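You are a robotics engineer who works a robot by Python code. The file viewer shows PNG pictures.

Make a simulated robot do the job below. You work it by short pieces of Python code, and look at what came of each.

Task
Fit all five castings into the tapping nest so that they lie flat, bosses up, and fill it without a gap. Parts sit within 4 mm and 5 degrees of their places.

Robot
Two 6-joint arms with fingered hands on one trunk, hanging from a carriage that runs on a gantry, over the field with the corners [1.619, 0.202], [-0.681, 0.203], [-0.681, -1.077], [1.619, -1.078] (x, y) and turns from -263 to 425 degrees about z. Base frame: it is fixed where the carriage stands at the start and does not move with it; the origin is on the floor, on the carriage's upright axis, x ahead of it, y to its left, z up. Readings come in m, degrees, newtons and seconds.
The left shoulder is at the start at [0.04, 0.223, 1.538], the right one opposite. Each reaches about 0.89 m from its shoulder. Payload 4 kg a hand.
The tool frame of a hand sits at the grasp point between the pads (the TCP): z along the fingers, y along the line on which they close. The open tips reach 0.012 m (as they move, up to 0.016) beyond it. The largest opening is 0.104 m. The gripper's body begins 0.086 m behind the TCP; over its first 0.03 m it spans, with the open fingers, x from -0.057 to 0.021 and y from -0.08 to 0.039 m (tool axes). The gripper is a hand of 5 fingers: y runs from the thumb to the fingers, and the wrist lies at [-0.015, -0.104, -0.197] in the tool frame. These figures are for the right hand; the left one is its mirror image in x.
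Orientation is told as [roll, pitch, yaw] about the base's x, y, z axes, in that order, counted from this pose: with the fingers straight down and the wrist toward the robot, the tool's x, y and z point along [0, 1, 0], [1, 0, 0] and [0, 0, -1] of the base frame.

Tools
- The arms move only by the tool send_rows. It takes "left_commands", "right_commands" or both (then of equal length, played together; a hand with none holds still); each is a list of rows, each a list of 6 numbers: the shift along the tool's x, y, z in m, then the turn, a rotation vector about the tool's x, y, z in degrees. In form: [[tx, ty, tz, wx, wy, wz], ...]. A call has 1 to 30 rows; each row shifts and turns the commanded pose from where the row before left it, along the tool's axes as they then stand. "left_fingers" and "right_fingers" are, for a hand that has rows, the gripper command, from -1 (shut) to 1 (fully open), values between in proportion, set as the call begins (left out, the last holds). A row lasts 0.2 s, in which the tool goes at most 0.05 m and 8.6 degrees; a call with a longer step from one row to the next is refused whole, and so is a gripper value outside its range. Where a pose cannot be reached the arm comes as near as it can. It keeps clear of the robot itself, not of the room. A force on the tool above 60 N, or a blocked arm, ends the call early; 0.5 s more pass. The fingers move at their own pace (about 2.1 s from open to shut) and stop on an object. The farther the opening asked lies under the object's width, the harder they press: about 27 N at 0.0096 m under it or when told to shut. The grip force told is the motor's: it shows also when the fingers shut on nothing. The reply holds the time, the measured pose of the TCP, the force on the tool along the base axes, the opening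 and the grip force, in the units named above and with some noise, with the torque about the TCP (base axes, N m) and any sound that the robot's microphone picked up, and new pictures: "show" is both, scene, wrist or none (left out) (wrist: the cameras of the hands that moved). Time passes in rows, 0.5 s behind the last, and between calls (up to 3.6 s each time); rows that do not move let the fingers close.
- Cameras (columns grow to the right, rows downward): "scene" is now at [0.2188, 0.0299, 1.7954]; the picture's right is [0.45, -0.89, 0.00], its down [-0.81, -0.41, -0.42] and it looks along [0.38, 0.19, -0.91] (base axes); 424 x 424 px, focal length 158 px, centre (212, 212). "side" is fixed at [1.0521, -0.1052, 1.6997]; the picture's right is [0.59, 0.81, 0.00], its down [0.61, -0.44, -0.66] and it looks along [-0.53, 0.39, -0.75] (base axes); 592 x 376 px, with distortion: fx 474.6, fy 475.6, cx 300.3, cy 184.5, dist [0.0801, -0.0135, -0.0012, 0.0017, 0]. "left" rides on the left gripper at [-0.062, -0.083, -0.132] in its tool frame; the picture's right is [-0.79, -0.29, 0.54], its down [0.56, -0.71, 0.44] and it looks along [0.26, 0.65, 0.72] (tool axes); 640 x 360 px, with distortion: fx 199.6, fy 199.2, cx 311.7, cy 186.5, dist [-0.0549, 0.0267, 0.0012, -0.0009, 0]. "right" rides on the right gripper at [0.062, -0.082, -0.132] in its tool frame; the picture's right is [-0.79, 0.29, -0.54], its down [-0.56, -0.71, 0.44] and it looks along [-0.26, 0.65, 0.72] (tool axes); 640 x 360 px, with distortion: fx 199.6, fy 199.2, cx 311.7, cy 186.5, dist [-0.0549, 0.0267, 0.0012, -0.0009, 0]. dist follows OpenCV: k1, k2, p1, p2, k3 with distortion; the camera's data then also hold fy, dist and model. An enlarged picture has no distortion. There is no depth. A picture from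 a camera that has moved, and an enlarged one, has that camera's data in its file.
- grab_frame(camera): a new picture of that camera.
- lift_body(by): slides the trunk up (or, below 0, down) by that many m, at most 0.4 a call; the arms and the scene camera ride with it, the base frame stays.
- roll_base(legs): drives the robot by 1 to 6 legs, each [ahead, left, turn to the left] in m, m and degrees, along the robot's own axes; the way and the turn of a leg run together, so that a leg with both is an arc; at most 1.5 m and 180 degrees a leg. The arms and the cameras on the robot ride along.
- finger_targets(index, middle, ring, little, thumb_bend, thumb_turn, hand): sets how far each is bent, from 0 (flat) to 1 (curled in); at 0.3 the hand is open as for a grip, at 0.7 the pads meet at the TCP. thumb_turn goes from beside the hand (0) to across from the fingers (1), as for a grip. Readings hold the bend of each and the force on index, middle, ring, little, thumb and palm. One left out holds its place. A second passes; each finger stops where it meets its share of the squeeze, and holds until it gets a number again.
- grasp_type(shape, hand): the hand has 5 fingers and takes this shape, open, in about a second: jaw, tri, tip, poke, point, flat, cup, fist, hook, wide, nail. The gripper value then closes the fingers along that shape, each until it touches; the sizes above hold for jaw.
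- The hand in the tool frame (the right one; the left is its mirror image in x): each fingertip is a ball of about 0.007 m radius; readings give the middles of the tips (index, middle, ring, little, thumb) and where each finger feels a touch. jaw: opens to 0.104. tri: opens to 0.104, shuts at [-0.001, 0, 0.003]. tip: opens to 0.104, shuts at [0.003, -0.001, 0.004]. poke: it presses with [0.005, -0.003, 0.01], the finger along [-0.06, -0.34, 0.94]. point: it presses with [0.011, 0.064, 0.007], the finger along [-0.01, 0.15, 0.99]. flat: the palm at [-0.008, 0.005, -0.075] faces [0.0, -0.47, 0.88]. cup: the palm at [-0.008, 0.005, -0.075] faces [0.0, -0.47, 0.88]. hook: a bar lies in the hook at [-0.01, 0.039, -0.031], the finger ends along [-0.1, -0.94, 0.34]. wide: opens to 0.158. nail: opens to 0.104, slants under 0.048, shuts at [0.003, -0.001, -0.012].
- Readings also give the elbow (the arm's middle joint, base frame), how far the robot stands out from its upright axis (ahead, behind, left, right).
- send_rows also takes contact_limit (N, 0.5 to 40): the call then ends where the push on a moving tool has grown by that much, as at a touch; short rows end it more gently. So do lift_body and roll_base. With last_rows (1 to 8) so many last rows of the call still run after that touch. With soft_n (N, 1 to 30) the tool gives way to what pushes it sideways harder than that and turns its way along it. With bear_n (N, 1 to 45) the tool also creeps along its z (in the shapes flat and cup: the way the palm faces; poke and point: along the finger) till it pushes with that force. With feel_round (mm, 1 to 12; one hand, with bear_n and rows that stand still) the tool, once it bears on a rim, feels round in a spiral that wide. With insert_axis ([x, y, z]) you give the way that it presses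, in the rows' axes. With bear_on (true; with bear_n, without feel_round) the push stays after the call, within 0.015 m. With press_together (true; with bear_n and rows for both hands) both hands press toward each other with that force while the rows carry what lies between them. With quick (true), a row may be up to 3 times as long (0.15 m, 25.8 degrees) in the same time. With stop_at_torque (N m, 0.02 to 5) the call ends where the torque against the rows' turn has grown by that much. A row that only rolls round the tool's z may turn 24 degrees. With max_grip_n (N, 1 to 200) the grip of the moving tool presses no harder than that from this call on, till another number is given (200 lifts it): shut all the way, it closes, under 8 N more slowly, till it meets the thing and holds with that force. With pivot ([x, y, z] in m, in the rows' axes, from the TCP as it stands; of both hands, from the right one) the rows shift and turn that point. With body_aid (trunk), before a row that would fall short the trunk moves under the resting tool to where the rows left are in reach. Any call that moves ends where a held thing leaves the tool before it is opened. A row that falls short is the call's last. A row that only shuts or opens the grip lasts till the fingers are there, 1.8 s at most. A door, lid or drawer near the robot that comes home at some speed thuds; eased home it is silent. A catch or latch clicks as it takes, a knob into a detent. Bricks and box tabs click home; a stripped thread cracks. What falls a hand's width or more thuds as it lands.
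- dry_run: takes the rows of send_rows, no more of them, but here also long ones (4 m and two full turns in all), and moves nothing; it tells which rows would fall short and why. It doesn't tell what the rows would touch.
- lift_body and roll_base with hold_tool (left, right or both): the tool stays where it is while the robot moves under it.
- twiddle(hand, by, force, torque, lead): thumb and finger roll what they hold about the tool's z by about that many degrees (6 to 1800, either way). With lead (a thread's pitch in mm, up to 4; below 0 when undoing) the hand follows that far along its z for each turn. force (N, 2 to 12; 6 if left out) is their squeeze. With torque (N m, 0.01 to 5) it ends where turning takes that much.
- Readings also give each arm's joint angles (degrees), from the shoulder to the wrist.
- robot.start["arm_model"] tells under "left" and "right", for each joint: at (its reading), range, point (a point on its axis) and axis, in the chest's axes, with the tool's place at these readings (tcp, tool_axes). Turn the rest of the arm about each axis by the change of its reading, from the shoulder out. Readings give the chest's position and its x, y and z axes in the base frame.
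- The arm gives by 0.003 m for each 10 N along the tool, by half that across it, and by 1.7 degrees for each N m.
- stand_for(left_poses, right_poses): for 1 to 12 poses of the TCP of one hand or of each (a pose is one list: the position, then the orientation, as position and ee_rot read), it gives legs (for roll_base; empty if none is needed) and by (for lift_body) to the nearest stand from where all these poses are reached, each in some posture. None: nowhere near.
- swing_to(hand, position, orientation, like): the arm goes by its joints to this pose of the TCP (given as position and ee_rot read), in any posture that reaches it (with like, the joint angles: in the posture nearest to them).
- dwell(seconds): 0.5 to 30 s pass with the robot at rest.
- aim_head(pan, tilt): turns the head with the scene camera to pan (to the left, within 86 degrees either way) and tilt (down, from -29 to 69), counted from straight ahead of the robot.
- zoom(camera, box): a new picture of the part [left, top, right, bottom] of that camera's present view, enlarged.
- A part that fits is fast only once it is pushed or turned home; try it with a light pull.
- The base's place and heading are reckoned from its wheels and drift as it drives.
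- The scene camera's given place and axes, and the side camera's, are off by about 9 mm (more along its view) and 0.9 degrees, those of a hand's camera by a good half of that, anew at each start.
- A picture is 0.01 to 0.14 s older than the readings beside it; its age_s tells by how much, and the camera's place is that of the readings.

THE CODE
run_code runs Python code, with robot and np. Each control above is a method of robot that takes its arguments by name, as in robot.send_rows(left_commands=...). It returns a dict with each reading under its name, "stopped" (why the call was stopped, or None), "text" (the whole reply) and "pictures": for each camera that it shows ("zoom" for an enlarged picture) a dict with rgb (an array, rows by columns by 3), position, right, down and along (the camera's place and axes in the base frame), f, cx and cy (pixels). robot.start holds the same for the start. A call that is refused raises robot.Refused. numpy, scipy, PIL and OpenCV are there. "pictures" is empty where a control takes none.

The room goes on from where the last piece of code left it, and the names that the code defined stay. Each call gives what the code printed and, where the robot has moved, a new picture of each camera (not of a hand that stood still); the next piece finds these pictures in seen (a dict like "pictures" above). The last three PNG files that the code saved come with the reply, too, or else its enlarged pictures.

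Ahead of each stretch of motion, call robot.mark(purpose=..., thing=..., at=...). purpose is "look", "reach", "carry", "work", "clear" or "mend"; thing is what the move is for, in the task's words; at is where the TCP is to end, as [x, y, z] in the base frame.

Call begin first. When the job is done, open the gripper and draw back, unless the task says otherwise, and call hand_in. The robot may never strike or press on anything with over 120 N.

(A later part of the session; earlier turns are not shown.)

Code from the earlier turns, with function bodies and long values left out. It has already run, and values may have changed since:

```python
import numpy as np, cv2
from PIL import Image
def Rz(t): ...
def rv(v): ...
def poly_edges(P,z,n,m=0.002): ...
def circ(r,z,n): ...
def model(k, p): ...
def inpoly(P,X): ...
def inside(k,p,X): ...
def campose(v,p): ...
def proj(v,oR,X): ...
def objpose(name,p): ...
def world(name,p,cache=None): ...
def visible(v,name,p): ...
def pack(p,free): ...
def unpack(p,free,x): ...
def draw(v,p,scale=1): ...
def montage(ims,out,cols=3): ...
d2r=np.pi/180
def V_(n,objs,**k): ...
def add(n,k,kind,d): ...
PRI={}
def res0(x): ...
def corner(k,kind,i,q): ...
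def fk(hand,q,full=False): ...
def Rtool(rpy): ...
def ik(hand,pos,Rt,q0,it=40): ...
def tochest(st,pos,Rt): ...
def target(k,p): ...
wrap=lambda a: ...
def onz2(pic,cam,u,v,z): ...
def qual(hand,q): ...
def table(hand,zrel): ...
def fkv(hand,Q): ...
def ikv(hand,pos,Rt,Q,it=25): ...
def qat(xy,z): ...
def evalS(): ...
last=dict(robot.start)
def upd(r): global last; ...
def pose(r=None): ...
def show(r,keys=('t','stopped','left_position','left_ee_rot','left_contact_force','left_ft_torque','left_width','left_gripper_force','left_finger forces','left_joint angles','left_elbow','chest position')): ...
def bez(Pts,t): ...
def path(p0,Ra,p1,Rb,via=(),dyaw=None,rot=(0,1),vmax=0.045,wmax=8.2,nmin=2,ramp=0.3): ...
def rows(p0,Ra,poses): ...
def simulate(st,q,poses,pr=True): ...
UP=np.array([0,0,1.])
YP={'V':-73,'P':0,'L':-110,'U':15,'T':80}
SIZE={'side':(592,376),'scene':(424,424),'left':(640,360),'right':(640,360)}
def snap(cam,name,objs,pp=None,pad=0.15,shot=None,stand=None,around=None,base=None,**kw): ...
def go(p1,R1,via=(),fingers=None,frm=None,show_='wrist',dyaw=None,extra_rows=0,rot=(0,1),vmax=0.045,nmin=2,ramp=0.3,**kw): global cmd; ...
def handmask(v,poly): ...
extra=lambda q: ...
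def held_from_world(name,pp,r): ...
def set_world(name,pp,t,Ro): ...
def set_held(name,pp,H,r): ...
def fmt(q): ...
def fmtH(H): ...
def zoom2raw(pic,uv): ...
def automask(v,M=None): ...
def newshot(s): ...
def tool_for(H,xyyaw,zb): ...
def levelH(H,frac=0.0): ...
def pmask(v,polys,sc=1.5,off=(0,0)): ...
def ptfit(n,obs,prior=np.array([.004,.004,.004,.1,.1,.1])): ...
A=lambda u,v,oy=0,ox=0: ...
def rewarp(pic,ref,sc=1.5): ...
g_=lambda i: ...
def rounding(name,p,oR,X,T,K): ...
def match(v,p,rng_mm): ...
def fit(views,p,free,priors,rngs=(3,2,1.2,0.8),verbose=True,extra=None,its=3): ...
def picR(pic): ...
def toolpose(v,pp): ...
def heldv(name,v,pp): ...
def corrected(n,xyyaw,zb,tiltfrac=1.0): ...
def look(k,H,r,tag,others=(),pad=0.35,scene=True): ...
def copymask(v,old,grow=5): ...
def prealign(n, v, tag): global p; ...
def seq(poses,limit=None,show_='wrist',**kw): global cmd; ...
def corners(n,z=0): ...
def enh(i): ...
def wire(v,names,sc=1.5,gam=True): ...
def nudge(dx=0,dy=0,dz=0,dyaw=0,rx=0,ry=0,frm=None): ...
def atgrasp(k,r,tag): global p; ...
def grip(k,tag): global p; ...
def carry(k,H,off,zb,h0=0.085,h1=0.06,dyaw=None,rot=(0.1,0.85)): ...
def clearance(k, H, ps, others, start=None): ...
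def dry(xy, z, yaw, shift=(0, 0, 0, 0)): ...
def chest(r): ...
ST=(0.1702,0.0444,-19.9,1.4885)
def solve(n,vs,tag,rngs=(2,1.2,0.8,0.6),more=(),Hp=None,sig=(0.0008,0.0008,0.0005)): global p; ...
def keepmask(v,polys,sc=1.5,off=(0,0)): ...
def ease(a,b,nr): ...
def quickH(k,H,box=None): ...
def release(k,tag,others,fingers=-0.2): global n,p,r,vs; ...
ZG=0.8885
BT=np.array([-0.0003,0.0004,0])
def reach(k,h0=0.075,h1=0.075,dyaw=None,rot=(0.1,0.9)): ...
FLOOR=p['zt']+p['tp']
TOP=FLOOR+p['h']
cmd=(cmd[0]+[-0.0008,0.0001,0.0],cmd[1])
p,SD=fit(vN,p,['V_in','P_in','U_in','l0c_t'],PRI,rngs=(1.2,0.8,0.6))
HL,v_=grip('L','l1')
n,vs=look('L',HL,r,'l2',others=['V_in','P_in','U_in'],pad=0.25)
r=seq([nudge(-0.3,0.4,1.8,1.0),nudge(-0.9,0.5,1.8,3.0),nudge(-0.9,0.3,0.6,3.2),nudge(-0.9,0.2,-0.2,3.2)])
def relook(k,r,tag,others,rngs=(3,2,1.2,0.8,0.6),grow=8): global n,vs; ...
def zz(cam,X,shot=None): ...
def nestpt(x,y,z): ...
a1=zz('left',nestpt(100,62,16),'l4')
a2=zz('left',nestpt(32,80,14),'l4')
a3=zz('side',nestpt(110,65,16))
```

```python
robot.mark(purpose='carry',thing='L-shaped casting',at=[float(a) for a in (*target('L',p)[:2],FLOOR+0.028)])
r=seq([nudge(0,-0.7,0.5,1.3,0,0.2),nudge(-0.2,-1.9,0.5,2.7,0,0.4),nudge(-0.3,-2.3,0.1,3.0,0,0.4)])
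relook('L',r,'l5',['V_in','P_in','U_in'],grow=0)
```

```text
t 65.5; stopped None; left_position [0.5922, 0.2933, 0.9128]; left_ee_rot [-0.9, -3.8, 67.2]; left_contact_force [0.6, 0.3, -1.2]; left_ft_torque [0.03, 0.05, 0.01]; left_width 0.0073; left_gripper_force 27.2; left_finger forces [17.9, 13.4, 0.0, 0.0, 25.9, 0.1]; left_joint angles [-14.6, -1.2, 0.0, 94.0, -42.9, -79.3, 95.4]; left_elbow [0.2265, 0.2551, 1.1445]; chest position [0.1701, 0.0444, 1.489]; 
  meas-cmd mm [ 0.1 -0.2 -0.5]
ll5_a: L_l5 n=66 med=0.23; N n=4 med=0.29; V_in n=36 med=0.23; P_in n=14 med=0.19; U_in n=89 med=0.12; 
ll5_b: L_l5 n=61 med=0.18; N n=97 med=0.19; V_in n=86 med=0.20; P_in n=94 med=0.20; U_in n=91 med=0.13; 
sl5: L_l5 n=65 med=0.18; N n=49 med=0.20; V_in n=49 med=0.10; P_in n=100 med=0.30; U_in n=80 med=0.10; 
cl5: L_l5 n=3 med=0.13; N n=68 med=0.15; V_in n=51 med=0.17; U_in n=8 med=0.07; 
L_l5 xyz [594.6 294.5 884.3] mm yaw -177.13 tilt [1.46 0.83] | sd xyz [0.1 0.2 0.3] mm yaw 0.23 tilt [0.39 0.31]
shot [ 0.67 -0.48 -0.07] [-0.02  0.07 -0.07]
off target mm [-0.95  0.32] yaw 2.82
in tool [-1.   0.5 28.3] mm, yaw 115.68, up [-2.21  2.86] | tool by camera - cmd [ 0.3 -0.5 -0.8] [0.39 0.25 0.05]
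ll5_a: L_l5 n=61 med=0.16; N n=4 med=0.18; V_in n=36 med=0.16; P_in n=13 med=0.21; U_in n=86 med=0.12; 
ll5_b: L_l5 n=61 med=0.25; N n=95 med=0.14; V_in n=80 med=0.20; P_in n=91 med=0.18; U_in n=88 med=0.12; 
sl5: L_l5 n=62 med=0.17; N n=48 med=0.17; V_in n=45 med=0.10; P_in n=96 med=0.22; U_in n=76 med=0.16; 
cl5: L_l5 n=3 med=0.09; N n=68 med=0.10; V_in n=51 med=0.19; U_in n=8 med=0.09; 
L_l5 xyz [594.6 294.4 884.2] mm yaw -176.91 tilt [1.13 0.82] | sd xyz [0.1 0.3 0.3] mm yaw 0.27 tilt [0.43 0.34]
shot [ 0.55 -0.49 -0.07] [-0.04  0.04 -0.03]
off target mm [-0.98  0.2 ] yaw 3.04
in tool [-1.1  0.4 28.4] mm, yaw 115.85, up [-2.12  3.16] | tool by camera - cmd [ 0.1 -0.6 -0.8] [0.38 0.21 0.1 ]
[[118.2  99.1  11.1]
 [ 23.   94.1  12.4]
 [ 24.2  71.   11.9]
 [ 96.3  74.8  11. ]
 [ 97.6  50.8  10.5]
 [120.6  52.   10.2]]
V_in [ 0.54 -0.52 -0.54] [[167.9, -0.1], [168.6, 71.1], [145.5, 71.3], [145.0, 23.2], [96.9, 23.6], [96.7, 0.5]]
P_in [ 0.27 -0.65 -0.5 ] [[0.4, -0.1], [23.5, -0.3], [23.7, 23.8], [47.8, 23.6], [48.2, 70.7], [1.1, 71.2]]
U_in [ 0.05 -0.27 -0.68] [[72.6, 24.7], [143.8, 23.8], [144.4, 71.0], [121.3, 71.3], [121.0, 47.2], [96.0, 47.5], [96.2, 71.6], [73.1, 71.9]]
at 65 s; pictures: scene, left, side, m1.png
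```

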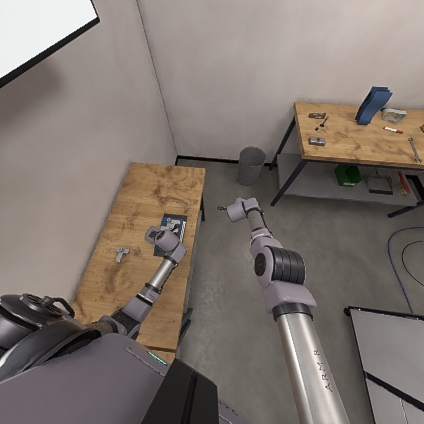

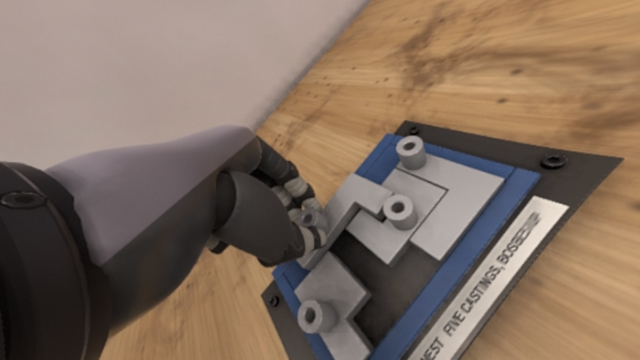

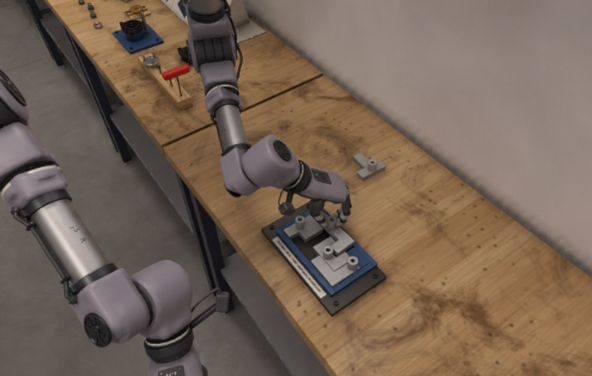

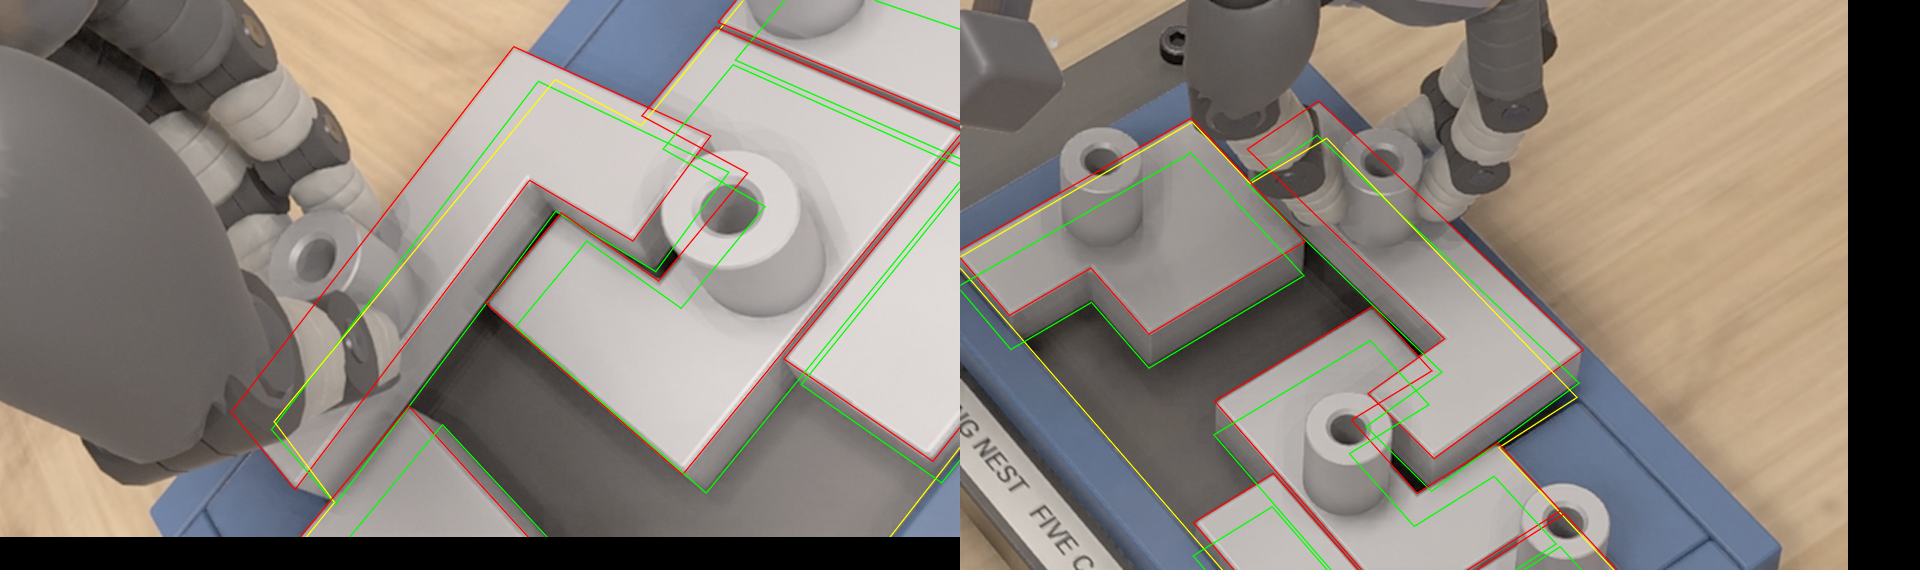

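```python
r=seq([nudge(0.5,-0.2,0.3,-1.5,-0.4,-0.2),nudge(1.0,-0.4,0.2,-3.0,-0.8,-0.4),nudge(1.0,-0.45,-0.3,-3.05,-0.8,-0.4)])
relook('L',r,'l6',['V_in','P_in','U_in'],grow=0)
```

```text
t 66.3; stopped None; left_position [0.5931, 0.2939, 0.9125]; left_ee_rot [-1.8, -3.0, 63.9]; left_contact_force [-0.8, 0.9, -1.4]; left_ft_torque [0.02, 0.01, 0.01]; left_width 0.0073; left_gripper_force 26.5; left_finger forces [18.4, 14.0, 0.0, 0.0, 25.7, 0.0]; left_joint angles [-15.9, -0.6, 0.0, 95.5, -41.5, -76.5, 93.1]; left_elbow [0.2222, 0.2587, 1.15]; chest position [0.17, 0.0445, 1.489]; 
  meas-cmd mm [-0.   0.9 -0.5]
ll6_a: L_l6 n=60 med=0.16; N n=8 med=0.16; V_in n=36 med=0.21; P_in n=15 med=0.12; U_in n=97 med=0.19; 
ll6_b: L_l6 n=58 med=0.20; N n=103 med=0.17; V_in n=81 med=0.21; P_in n=95 med=0.22; U_in n=97 med=0.11; 
sl6: L_l6 n=59 med=0.20; N n=53 med=0.20; V_in n=51 med=0.10; P_in n=101 med=0.20; U_in n=82 med=0.20; 
cl6: L_l6 n=2 med=0.12; N n=51 med=0.11; V_in n=40 med=0.21; U_in n=3 med=0.20; 
L_l6 xyz [596.3 293.4 884.6] mm yaw 180.49 tilt [ 0.47 -0.05] | sd xyz [0.1 0.2 0.3] mm yaw 0.23 tilt [0.4  0.32]
shot [ 0.35 -0.41 -0.94] [-0.03  0.03 -0.05]
off target mm [ 0.69 -0.78] yaw 0.43
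in tool [-1.2  0.8 28.4] mm, yaw 116.70, up [-1.98  2.56] | tool by camera - cmd [ 0.2 -0.6 -0.2] [ 0.02  0.15 -0.29]
ll6_a: L_l6 n=55 med=0.14; N n=6 med=0.05; V_in n=36 med=0.17; P_in n=14 med=0.13; U_in n=95 med=0.12; 
ll6_b: L_l6 n=56 med=0.18; N n=100 med=0.17; V_in n=81 med=0.19; P_in n=95 med=0.17; U_in n=95 med=0.15; 
sl6: L_l6 n=55 med=0.16; N n=53 med=0.15; V_in n=47 med=0.10; P_in n=96 med=0.22; U_in n=78 med=0.18; 
cl6: L_l6 n=2 med=0.05; N n=50 med=0.10; V_in n=40 med=0.19; U_in n=3 med=0.22; 
L_l6 xyz [596.3 293.2 884.7] mm yaw 180.70 tilt [0.25 0.03] | sd xyz [0.1 0.3 0.3] mm yaw 0.27 tilt [0.46 0.34]
shot [ 0.46 -0.49 -0.86] [-0.04  0.03 -0.01]
off target mm [ 0.71 -1.07] yaw 0.64
in tool [-1.3  0.6 28.3] mm, yaw 116.87, up [-1.97  2.78] | tool by camera - cmd [ 0.2 -0.8 -0.1] [ 0.    0.15 -0.25]
[[120.4  95.4  12.2]
 [ 25.1  94.3  12.2]
 [ 25.4  71.2  12.1]
 [ 97.6  72.   12.1]
 [ 97.8  47.9  12. ]
 [120.9  48.2  12. ]]
V_in [ 0.55 -0.48 -0.54] [[167.9, -0.1], [168.6, 71.1], [145.5, 71.3], [145.1, 23.2], [96.9, 23.7], [96.7, 0.6]]
P_in [ 0.23 -0.6  -0.67] [[0.3, 0.0], [23.4, -0.3], [23.7, 23.8], [47.7, 23.5], [48.3, 70.7], [1.1, 71.2]]
U_in [ 0.22 -0.4  -0.37] [[72.8, 24.4], [144.0, 23.9], [144.3, 71.1], [121.2, 71.2], [121.1, 47.2], [96.1, 47.3], [96.2, 71.4], [73.1, 71.5]]
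at 66 s; pictures: scene, left, side, m1.png
```

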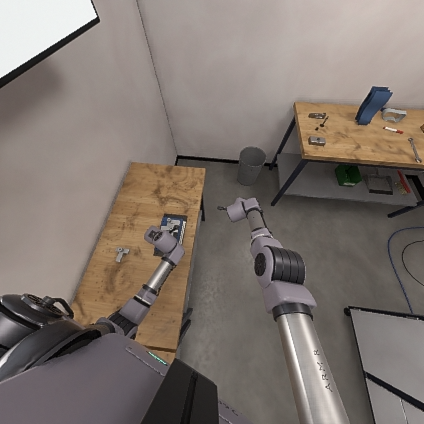

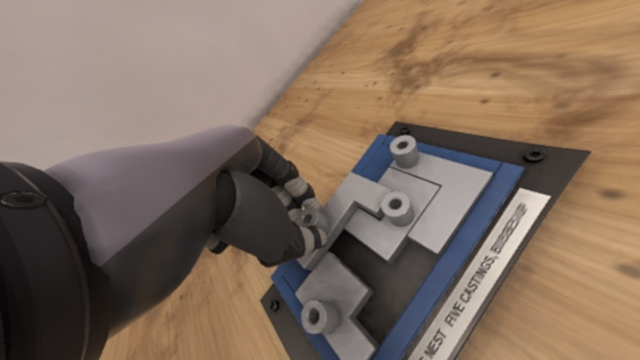

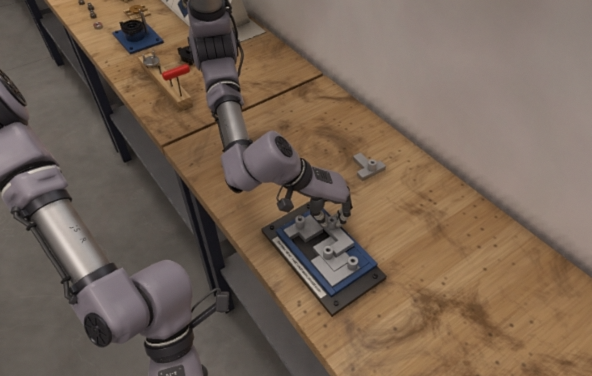

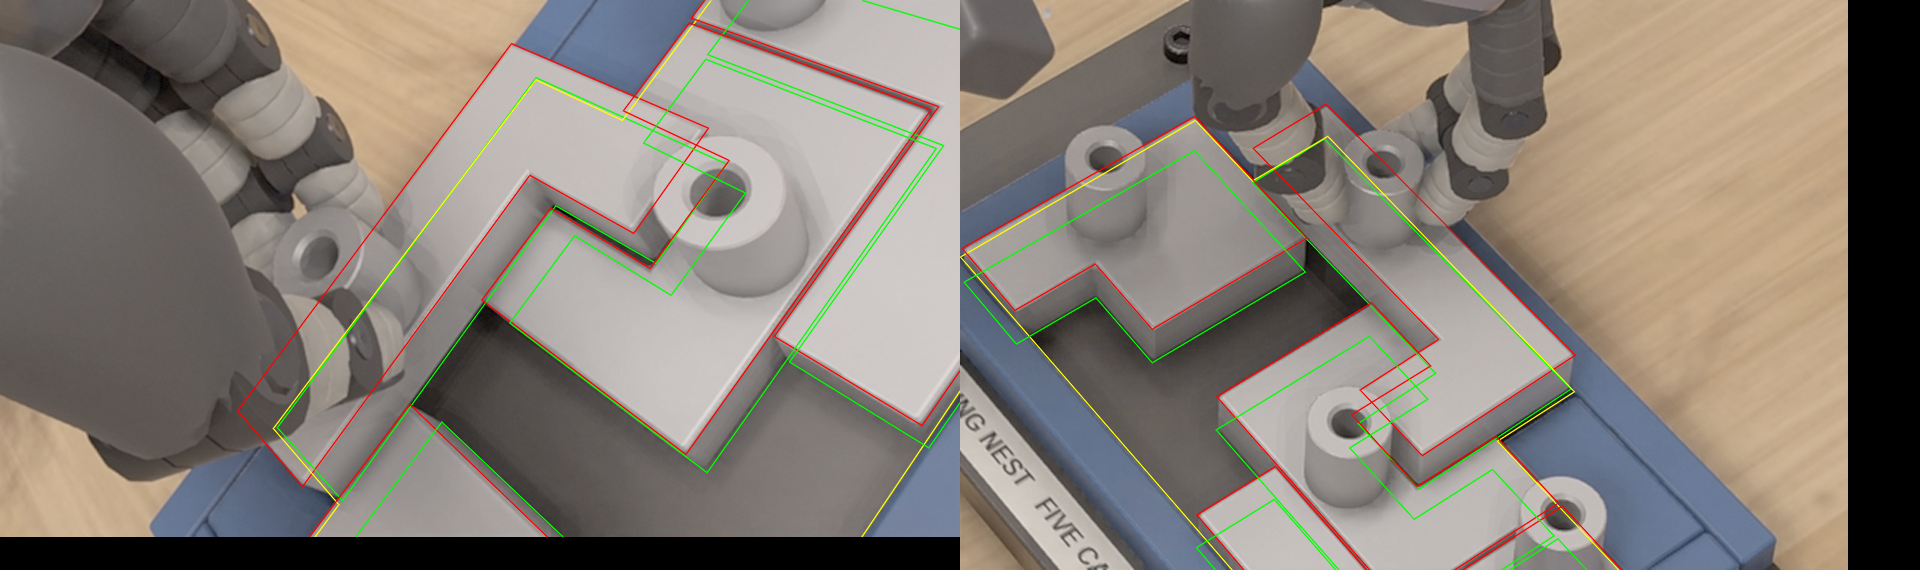

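```python
r=seq([nudge(-0.6,0.5,-0.8,-0.5),nudge(-0.6,0.5,-4.5,-0.6),nudge(-0.5,0.9,-8.5,-0.6),nudge(-0.5,1.3,-11.6,-0.6)],limit=4)
relook('L',r,'l7',['V_in','P_in','U_in'],grow=3)
```

```text
t 67.5; stopped None; left_position [0.5923, 0.2934, 0.9007]; left_ee_rot [-1.8, -3.0, 63.5]; left_contact_force [0.1, 0.8, -1.1]; left_ft_torque [-0.01, 0.03, -0.01]; left_width 0.0073; left_gripper_force 26.9; left_finger forces [18.6, 13.3, 0.0, 0.0, 25.4, 0.0]; left_joint angles [-15.9, -0.4, 0.0, 93.2, -41.7, -74.6, 94.3]; left_elbow [0.2217, 0.2594, 1.1492]; chest position [0.1701, 0.0443, 1.489]; 
  meas-cmd mm [-0.3 -0.9 -0.7]
ll7_a: L_l7 n=50 med=0.13; N n=7 med=0.08; V_in n=27 med=0.31; P_in n=12 med=0.33; U_in n=100 med=0.19; 
ll7_b: L_l7 n=50 med=0.15; N n=102 med=0.20; V_in n=82 med=0.16; P_in n=91 med=0.21; U_in n=103 med=0.24; 
sl7: L_l7 n=54 med=0.20; N n=55 med=0.20; V_in n=61 med=0.10; P_in n=97 med=0.30; U_in n=90 med=0.20; 
cl7: N n=35 med=0.10; V_in n=29 med=0.19; 
L_l7 xyz [595.9 293.3 873. ] mm yaw -179.84 tilt [-0.1   0.34] | sd xyz [0.1 0.3 0.3] mm yaw 0.28 tilt [0.46 0.35]
shot [-0.02 -0.39 -0.42] [-0.07  0.13 -0.02]
off target mm [ 0.35 -0.9 ] yaw 0.11
in tool [-1.2  0.3 28.2] mm, yaw 116.75, up [-1.99  3.2 ] | tool by camera - cmd [ 0.6 -1.6 -0.2] [ 0.02  0.25 -0.08]
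ll7_a: L_l7 n=47 med=0.11; N n=7 med=0.14; V_in n=27 med=0.16; P_in n=12 med=0.20; U_in n=96 med=0.12; 
ll7_b: L_l7 n=49 med=0.12; N n=98 med=0.14; V_in n=82 med=0.20; P_in n=87 med=0.18; U_in n=102 med=0.13; 
sl7: L_l7 n=49 med=0.18; N n=47 med=0.15; V_in n=58 med=0.10; P_in n=87 med=0.23; U_in n=88 med=0.18; 
cl7: N n=35 med=0.09; V_in n=29 med=0.17; 
L_l7 xyz [595.8 293.4 872.9] mm yaw -179.93 tilt [-0.03  0.22] | sd xyz [0.1 0.3 0.3] mm yaw 0.29 tilt [0.49 0.35]
shot [-0.27 -0.53 -0.48] [-0.05  0.08 -0.  ]
off target mm [ 0.24 -0.83] yaw 0.01
in tool [-1.2  0.5 28.3] mm, yaw 116.64, up [-1.95  3.12] | tool by camera - cmd [ 0.4 -1.7 -0.3] [ 0.04  0.2  -0.06]
[[120.1  95.    0.1]
 [ 24.8  94.9   0.5]
 [ 24.8  71.8   0.5]
 [ 97.   71.8   0.2]
 [ 97.   47.8   0.2]
 [120.1  47.8   0.1]]
V_in [ 0.51 -0.5  -0.45] [[168.0, -0.1], [168.6, 71.1], [145.4, 71.3], [145.1, 23.2], [97.0, 23.6], [96.8, 0.4]]
P_in [ 0.22 -0.62 -0.48] [[0.4, -0.0], [23.5, -0.2], [23.7, 23.8], [47.8, 23.6], [48.2, 70.8], [1.0, 71.2]]
U_in [ 0.1  -0.55  0.11] [[72.8, 23.9], [144.0, 24.1], [143.9, 71.2], [120.8, 71.2], [120.9, 47.1], [95.8, 47.1], [95.8, 71.1], [72.7, 71.1]]
at 68 s; pictures: scene, left, side, m1.png
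```

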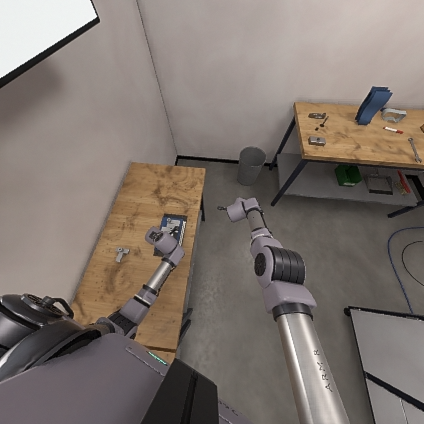

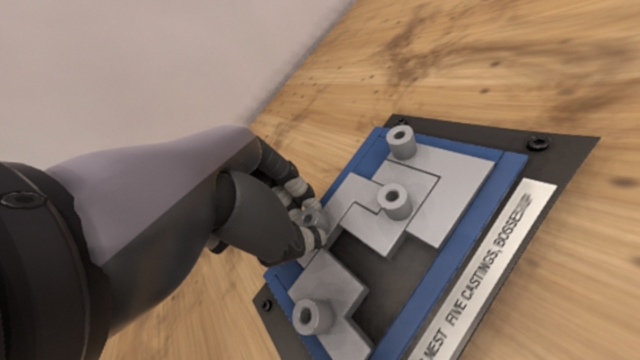

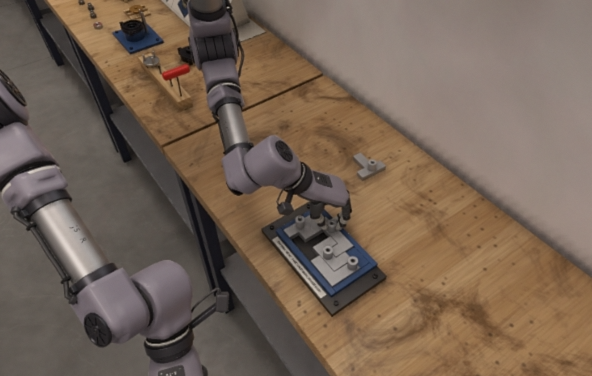

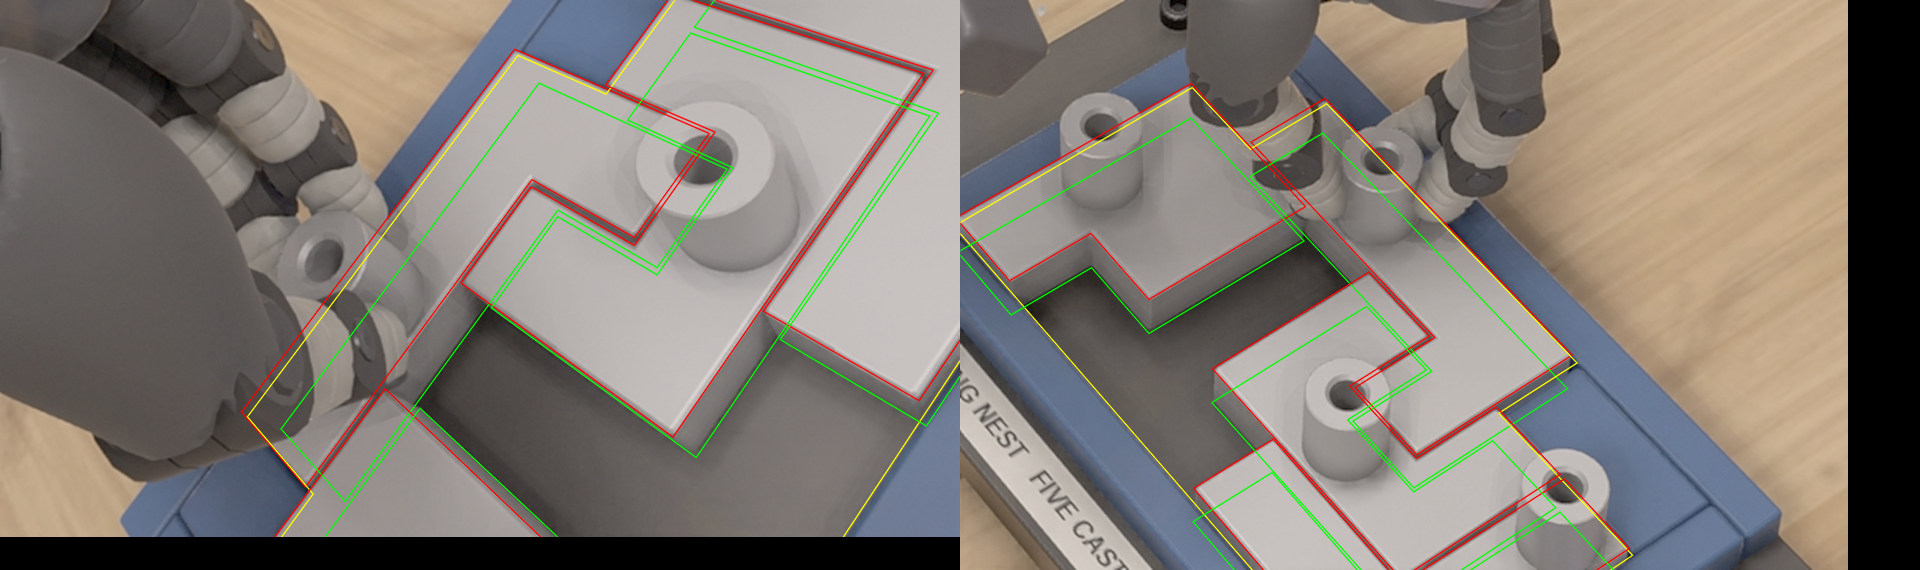

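```python
r=seq([nudge(0.1,1.7,0.1)],show_='none')
robot.mark(purpose='clear',thing='L-shaped casting',at=[float(a) for a in cmd[0]])
release('L','l8',['V_in','P_in','U_in'],fingers=-0.3)
```

```text
t 68.2; stopped None; left_position [0.5928, 0.2946, 0.9012]; left_ee_rot [-1.8, -3.0, 63.5]; left_contact_force [-0.3, -1.0, 0.8]; left_ft_torque [-0.02, -0.01, -0.01]; left_width 0.0073; left_gripper_force 27.0; left_finger forces [18.4, 12.9, 0.0, 0.1, 25.9, 0.1]; left_joint angles [-16.1, -0.2, 0.0, 93.4, -41.5, -74.6, 94.3]; left_elbow [0.2189, 0.2591, 1.1506]; chest position [0.1701, 0.0443, 1.489]; 
  meas-cmd mm [ 0.1 -1.4 -0.3]
t 69.7; stopped None; left_position [0.5927, 0.2947, 0.9012]; left_ee_rot [-1.9, -3.0, 63.5]; left_contact_force [0.7, -0.1, 0.1]; left_ft_torque [-0.02, 0.04, -0.05]; left_width 0.0363; left_gripper_force 0.1; left_finger forces [0.0, 0.0, 0.0, 0.1, 0.1, 0.0]; left_joint angles [-16.2, -0.2, 0.0, 93.4, -41.5, -74.5, 94.4]; left_elbow [0.2226, 0.2636, 1.1451]; chest position [0.1701, 0.0444, 1.489]; 
ll8_a: L_in n=61 med=0.18; N n=12 med=0.33; V_in n=30 med=0.26; P_in n=8 med=0.24; U_in n=97 med=0.15; 
ll8_b: L_in n=64 med=0.25; N n=99 med=0.13; V_in n=80 med=0.13; P_in n=80 med=0.19; U_in n=102 med=0.12; 
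sl8: L_in n=33 med=0.12; N n=59 med=0.16; V_in n=67 med=0.12; P_in n=89 med=0.21; U_in n=89 med=0.12; 
cl8: N n=27 med=0.09; V_in n=15 med=0.11; 
[-0.5958  0.6756  0.1054]
[[119.2  96.6  -0. ]
 [ 23.9  96.4  -0. ]
 [ 24.   73.3  -0. ]
 [ 96.2  73.4  -0. ]
 [ 96.2  49.3  -0. ]
 [119.3  49.4  -0. ]]
tool by camera - cmd [-0.6 -1.7 -0.5] [ 0.04  0.25 -0.08]
at 70 s; pictures: scene, left, side, m1.png
```

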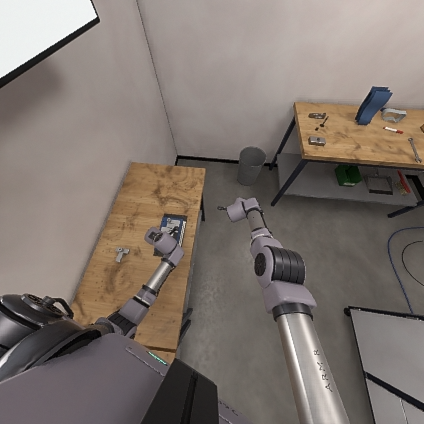

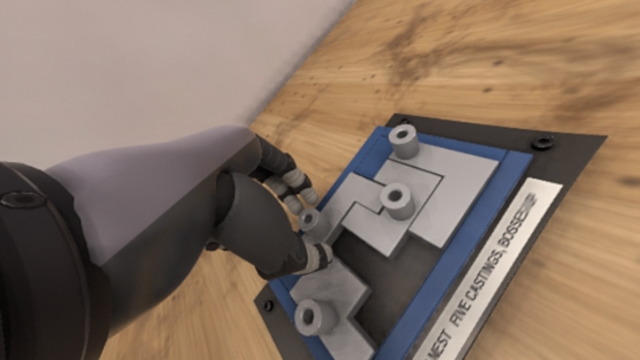

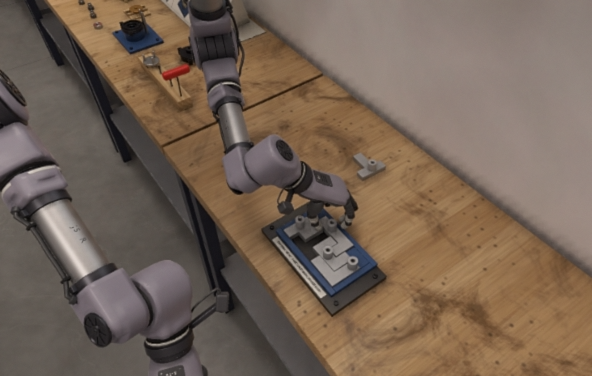

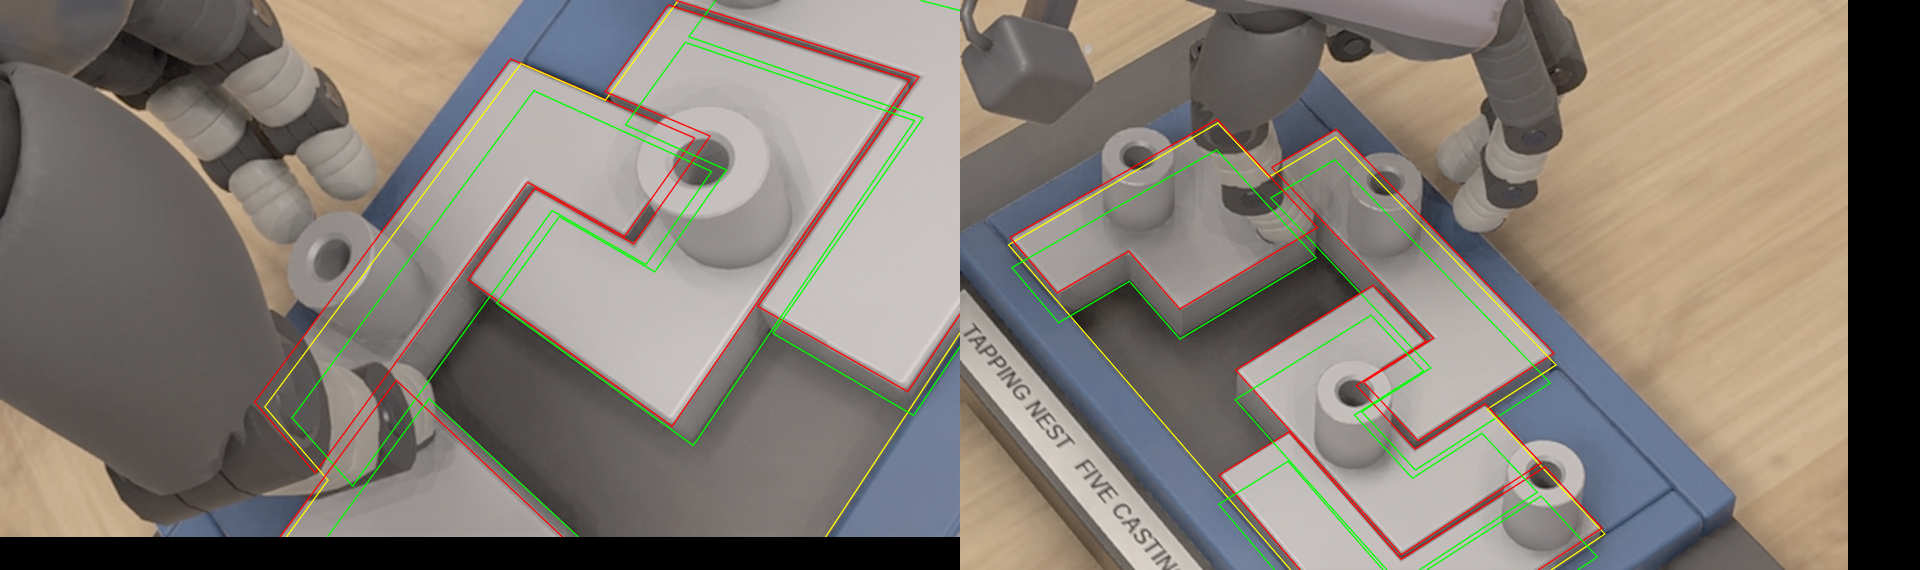

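```python
cmd=(cmd[0]+[0.0,-0.001,-0.0003],cmd[1])
YP['T']=81
print([dry(target('T',p),z,y) for z in (0.899,0.94) for y in (-10,3)])
R=Rtool([0,0,YP['T']]);g=np.r_[p['T'][:2],ZG+0.0005]-R@BT
s0_=(cmd[0]+[0,0,0.008],cmd[1]);s1_=(cmd[0]+[-0.0005,0.001,0.026],cmd[1]);e1=g+0.026*UP
mid=path(*s1_,e1,R,via=[s1_[0]+0.035*UP,e1+0.055*UP],rot=(0.03,0.9),ramp=0.55)
ps=[s0_,s1_]+mid+[(g+0.011*UP,R),(g+0.003*UP,R),(g,R)]
print(len(ps),[tuple(int(b) for b in (a[0]*1000).round(0)) for a in ps]);simulate(ST,np.array(last['left_joint angles']),ps)
t=robot.dry_run(left_commands=rows(*cmd,ps))['text'];print(t)
```

```text
['ok', 'ok', 'ok', 'ok']
12 [(593, 295, 909), (592, 296, 927), (586, 310, 942), (571, 342, 951), (555, 378, 955), (538, 415, 954), (521, 451, 948), (507, 481, 934), (503, 490, 915), (503, 490, 900), (503, 490, 892), (503, 490, 889)]
sigma 0.088 margin 23 maxy 0.470 maxstep 8 [-36.  28.   0.  98. -11. -76. 119.] elbow [0.19 0.45 1.23]
every row is in reach
left fingertips at the last pose, as now bent (base frame): [[0.516, 0.516, 0.886], [0.498, 0.518, 0.886], [0.477, 0.489, 0.946], [0.461, 0.489, 0.952], [0.499, 0.465, 0.887]]
at 70 s; pictures: scene, side
```

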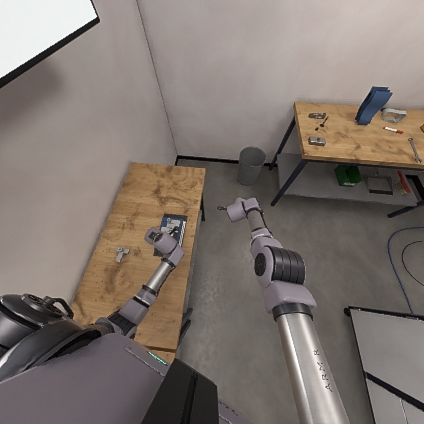

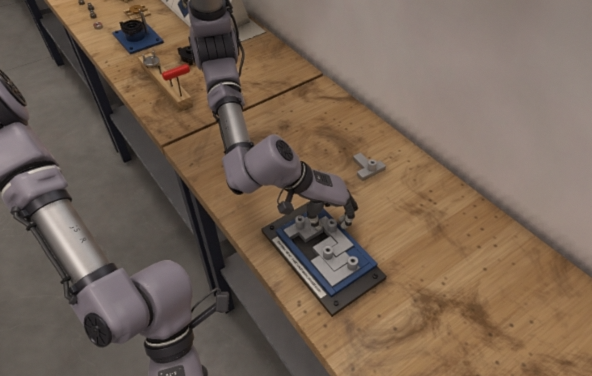

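```python
robot.mark(purpose='reach',thing='T-shaped casting',at=[float(a) for a in g])
r=seq(ps)
vtg=atgrasp('T',r,'t0')
newshot('t0c');PRI['t0c_r']=(0,0.03*d2r);ob=['V_in','P_in','U_in','L_in','N']
vN=[snap('side','st0_V',ob,around=['V_in','U_in'],pad=0.05),snap('side','st0_P',ob,around=['P_in','L_in'],pad=0.05),snap('scene','ct0_N',ob,around=['N'],shot='t0c',pad=0)]
for o in ob[:4]: PRI[o]=(p[o].copy(),np.array([0.0007,0.0007,0.015]))
p,SD=fit(vN,p,ob[:4]+['t0c_t'],PRI,rngs=(1.2,0.8,0.6))
for o in ob[:4]: print(o,((p[o]-target(o[0],p))*[1000,1000,1/d2r]).round(2),corners(o)[:,:2].tolist())
montage([draw(v,p,1.5) for v in [vtg]+vN],'m1.png',2)
```

```text
t 72.5; stopped None; left_position [0.5039, 0.4918, 0.8902]; left_ee_rot [-0.1, 0.0, 81.0]; left_contact_force [0.1, 0.3, -0.5]; left_ft_torque [0.01, 0.0, 0.0]; left_width 0.0363; left_gripper_force 0.1; left_finger forces [0.1, 0.1, 0.0, 0.0, 0.0, 0.0]; left_joint angles [-36.0, 28.6, 0.0, 98.4, -10.6, -75.9, 119.4]; left_elbow [0.1939, 0.4455, 1.2259]; chest position [0.1701, 0.0444, 1.489]; 
  meas-cmd mm [0.7 1.3 1.2]
lt0: T n=57 med=0.27; 
in tool [ 0.5 -0.1 29.1] mm, yaw -84.56, up [-0.16 -0.02] tool by camera - cmd [0.8 0.4 0.5]
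st0_V: V_in n=77 med=0.13; P_in n=43 med=0.29; U_in n=91 med=0.13; L_in n=31 med=0.18; N n=77 med=0.20; 
st0_P: V_in n=51 med=0.10; P_in n=99 med=0.21; U_in n=87 med=0.13; L_in n=77 med=0.17; N n=72 med=0.08; 
ct0_N: V_in n=83 med=0.18; P_in n=93 med=0.11; U_in n=105 med=0.26; L_in n=84 med=0.18; N n=202 med=0.28; 
V_in [ 0.56 -0.55 -0.55] [[167.9, -0.2], [168.6, 71.0], [145.5, 71.3], [145.1, 23.1], [96.9, 23.6], [96.7, 0.5]]
P_in [ 0.25 -0.68 -0.42] [[0.5, -0.1], [23.6, -0.3], [23.7, 23.8], [47.8, 23.6], [48.2, 70.8], [1.0, 71.1]]
U_in [ 0.1  -0.55  0.08] [[72.8, 23.9], [144.0, 24.0], [143.9, 71.2], [120.8, 71.2], [120.9, 47.1], [95.9, 47.1], [95.8, 71.1], [72.7, 71.1]]
L_in [-0.62  0.67  0.09] [[119.2, 96.5], [23.9, 96.4], [23.9, 73.3], [96.1, 73.4], [96.2, 49.3], [119.3, 49.4]]
at 73 s; pictures: scene, left, side, m1.png
```

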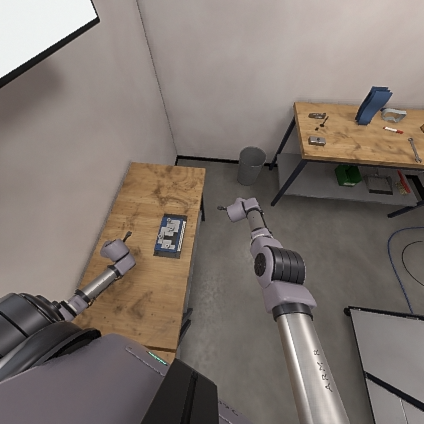

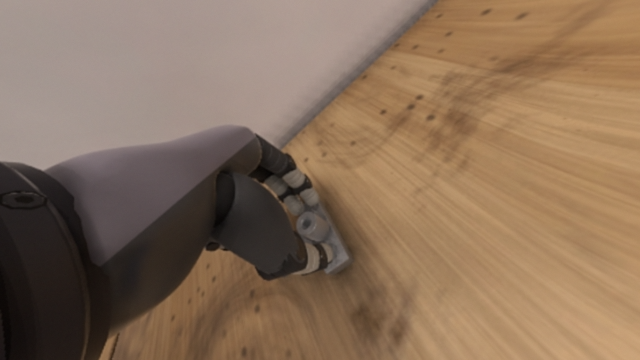

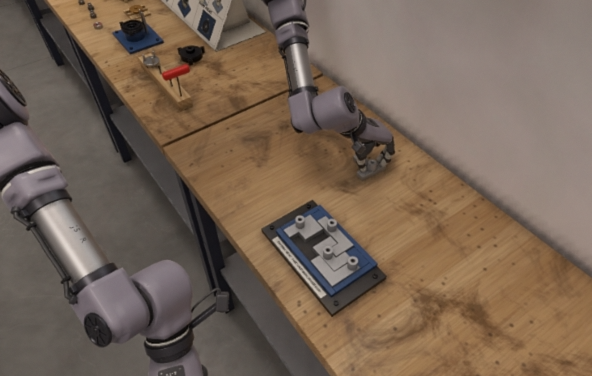

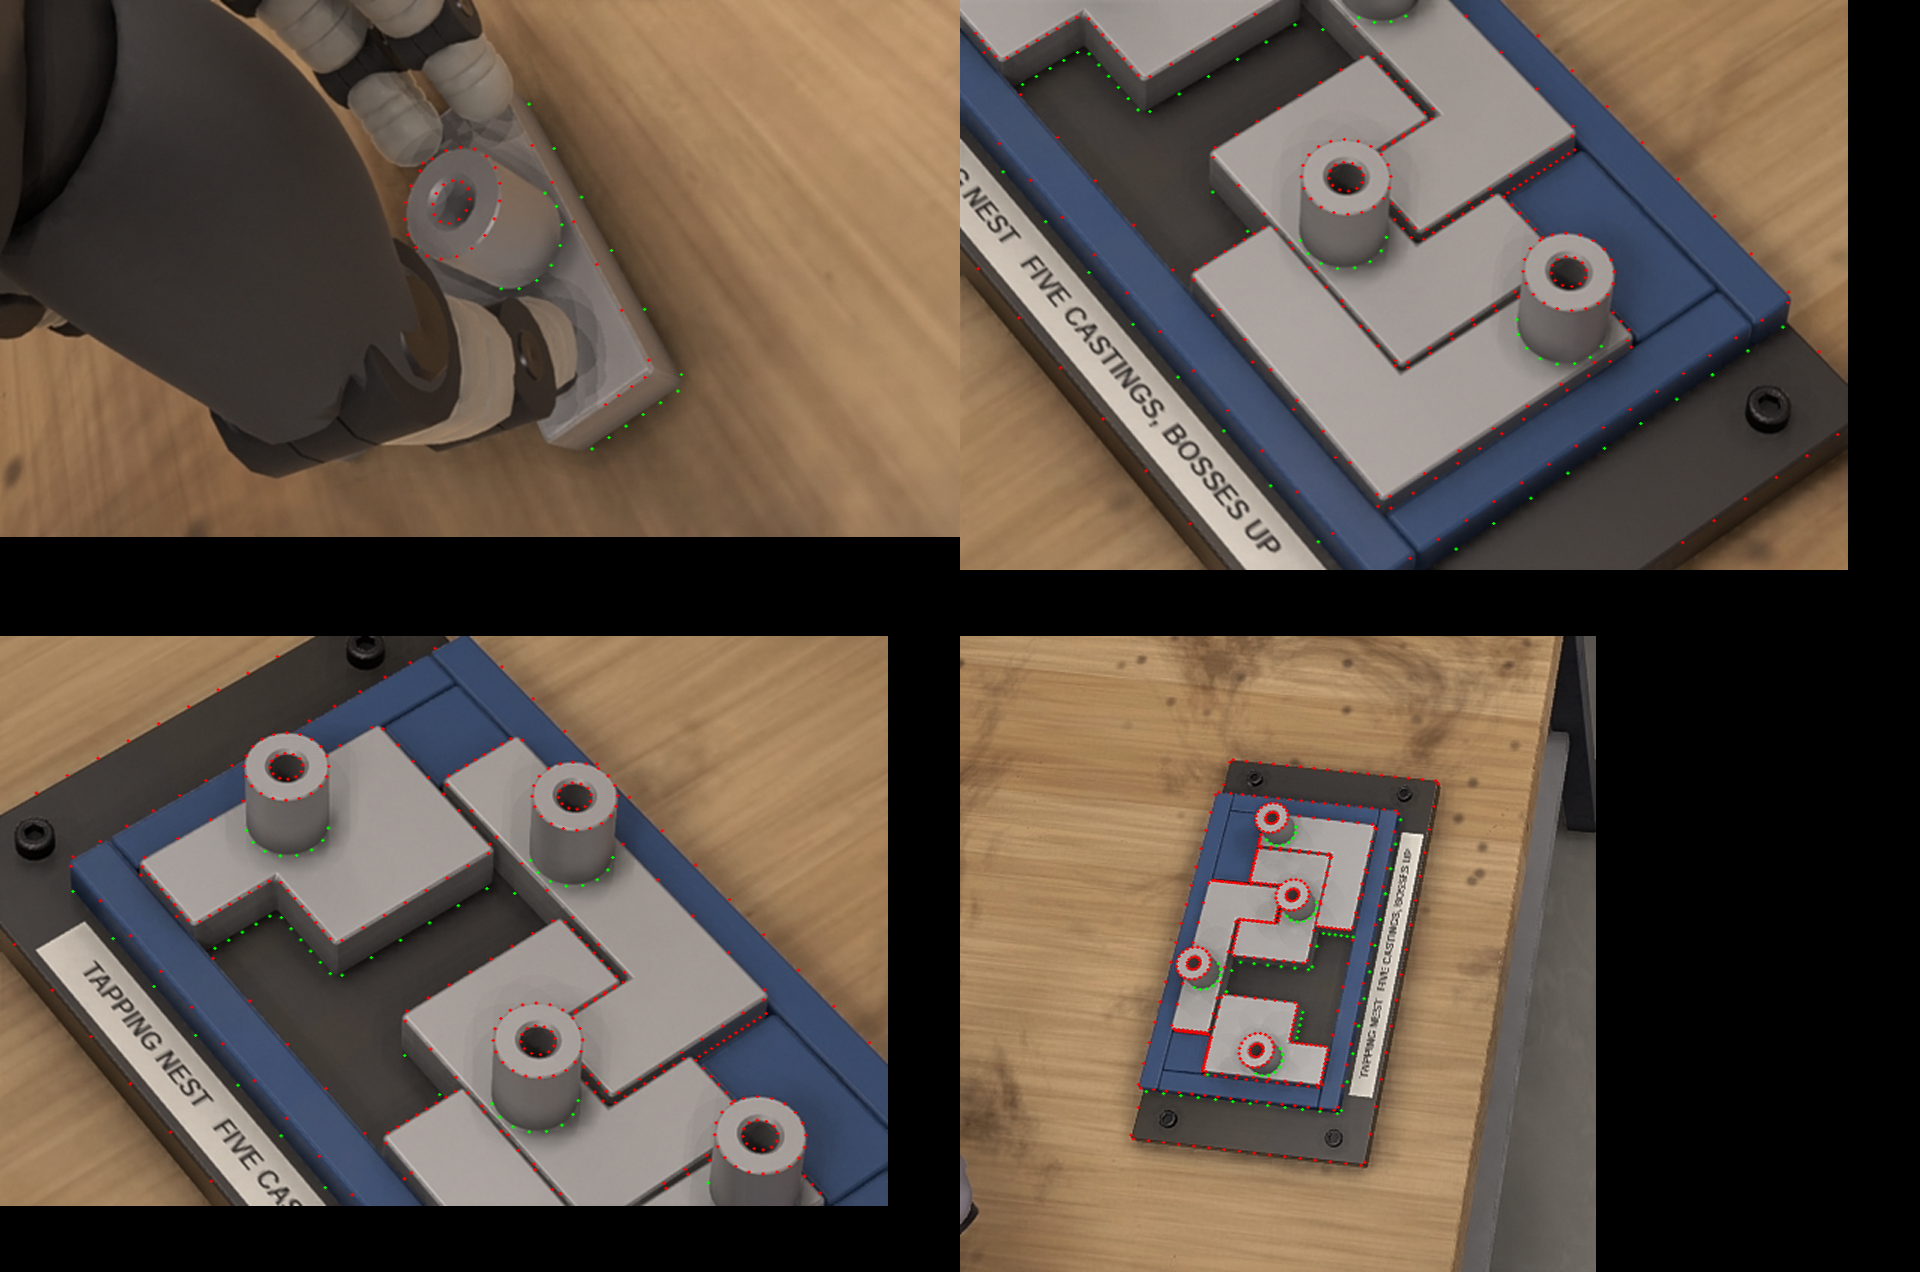

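```python
HT,v_=grip('T','t1')
def sag(H,ux,uy):
    # tip the part about the grip point so that its up axis leans by ux, uy (degrees, tool axes)
    D=rv(np.array([uy,-ux,0])*d2r);c=np.array([H[0][0],H[0][1],0.004]);H=levelH(H,0);return c+D@(H[0]-c),D@H[1]
HTs=sag(HT,2.0,3.0);print(fmtH(HTs))
g,R=tool_for(HTs,target('T',p)+[0.0002,-0.004,0],TOP+0.006)
ps=path(*cmd,g,R,via=[cmd[0]+0.055*UP,cmd[0]+0.085*UP,g+[0,-0.025,0.062],g+[0,-0.004,0.045]],dyaw=-86,rot=(0.08,0.8),ramp=0.2,vmax=0.04)
ps=[(cmd[0]+0.001*UP,cmd[1])]+ps[:-1]+[((ps[-2][0]*0.25+ps[-1][0]*0.75),R),ps[-1],ps[-1]];print(len(ps),[tuple(int(b) for b in (a[0]*1000).round(0)) for a in ps]);clearance('T',HTs,ps,['N','V_in','P_in','U_in','L_in'])
simulate(ST,np.array(last['left_joint angles']),ps);print(robot.dry_run(left_commands=rows(*cmd,ps))['text'])
Image.fromarray(draw(v_,p,1.5)).save('m1.png')
```

```text
t 74.0; stopped None; left_position [0.5038, 0.4922, 0.8906]; left_ee_rot [-0.1, 0.0, 81.0]; left_contact_force [0.2, -0.4, 0.3]; left_ft_torque [-0.01, -0.02, -0.04]; left_width 0.0112; left_gripper_force 22.8; left_finger forces [1.1, 2.1, 0.1, 0.0, 3.3, 0.0]; left_joint angles [-36.1, 28.7, 0.0, 98.4, -10.5, -76.0, 119.4]; left_elbow [0.1978, 0.4484, 1.2246]; chest position [0.1701, 0.0445, 1.489]; 
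[[-0.0059, 0.0112, 0.0038], [0.0102, 0.0088, 0.0053], [0.0261, -0.0074, -0.0549], [0.0423, -0.0094, -0.0616], [0.0001, -0.0194, 0.0026]] [[-0.0053, 0.0054, 0.0046], [0.007, 0.0042, 0.0052], None, None, [0.0, -0.0123, 0.0031]]
lt1: T_t1 n=62 med=0.19; 
in tool [ 0.6 -2.1 29.9] mm, yaw -85.29, up [-0.09 -0.1 ]
in tool [-0.3 -3.5 29.8] mm, yaw -85.25, up [2. 3.]
19 [(503, 490, 890), (503, 490, 897), (504, 487, 918), (511, 467, 939), (518, 445, 949), (524, 424, 955), (531, 405, 960), (537, 386, 963), (543, 367, 965), (550, 348, 967), (556, 328, 968), (564, 306, 969), (572, 281, 968), (584, 249, 965), (595, 220, 951), (598, 216, 930), (598, 217, 925), (598, 217, 923), (598, 217, 923)]
clearance mm [99, 99, 99, 99, 99, 99, 99, 99, 99, 99, 55, 29, 29, 25, 14, 13, 8, 6, 6]
sigma 0.089 margin 23 maxy 0.465 maxstep 12 [-24.   1.   0. 108. -15. -46.  22.] elbow [0.18 0.28 1.16]
every row is in reach
left fingertips at the last pose, as now bent (base frame): [[0.609, 0.211, 0.919], [0.608, 0.227, 0.918], [0.59, 0.243, 0.978], [0.589, 0.259, 0.986], [0.58, 0.22, 0.919]]
at 74 s; pictures: scene, left, side, m1.png
```

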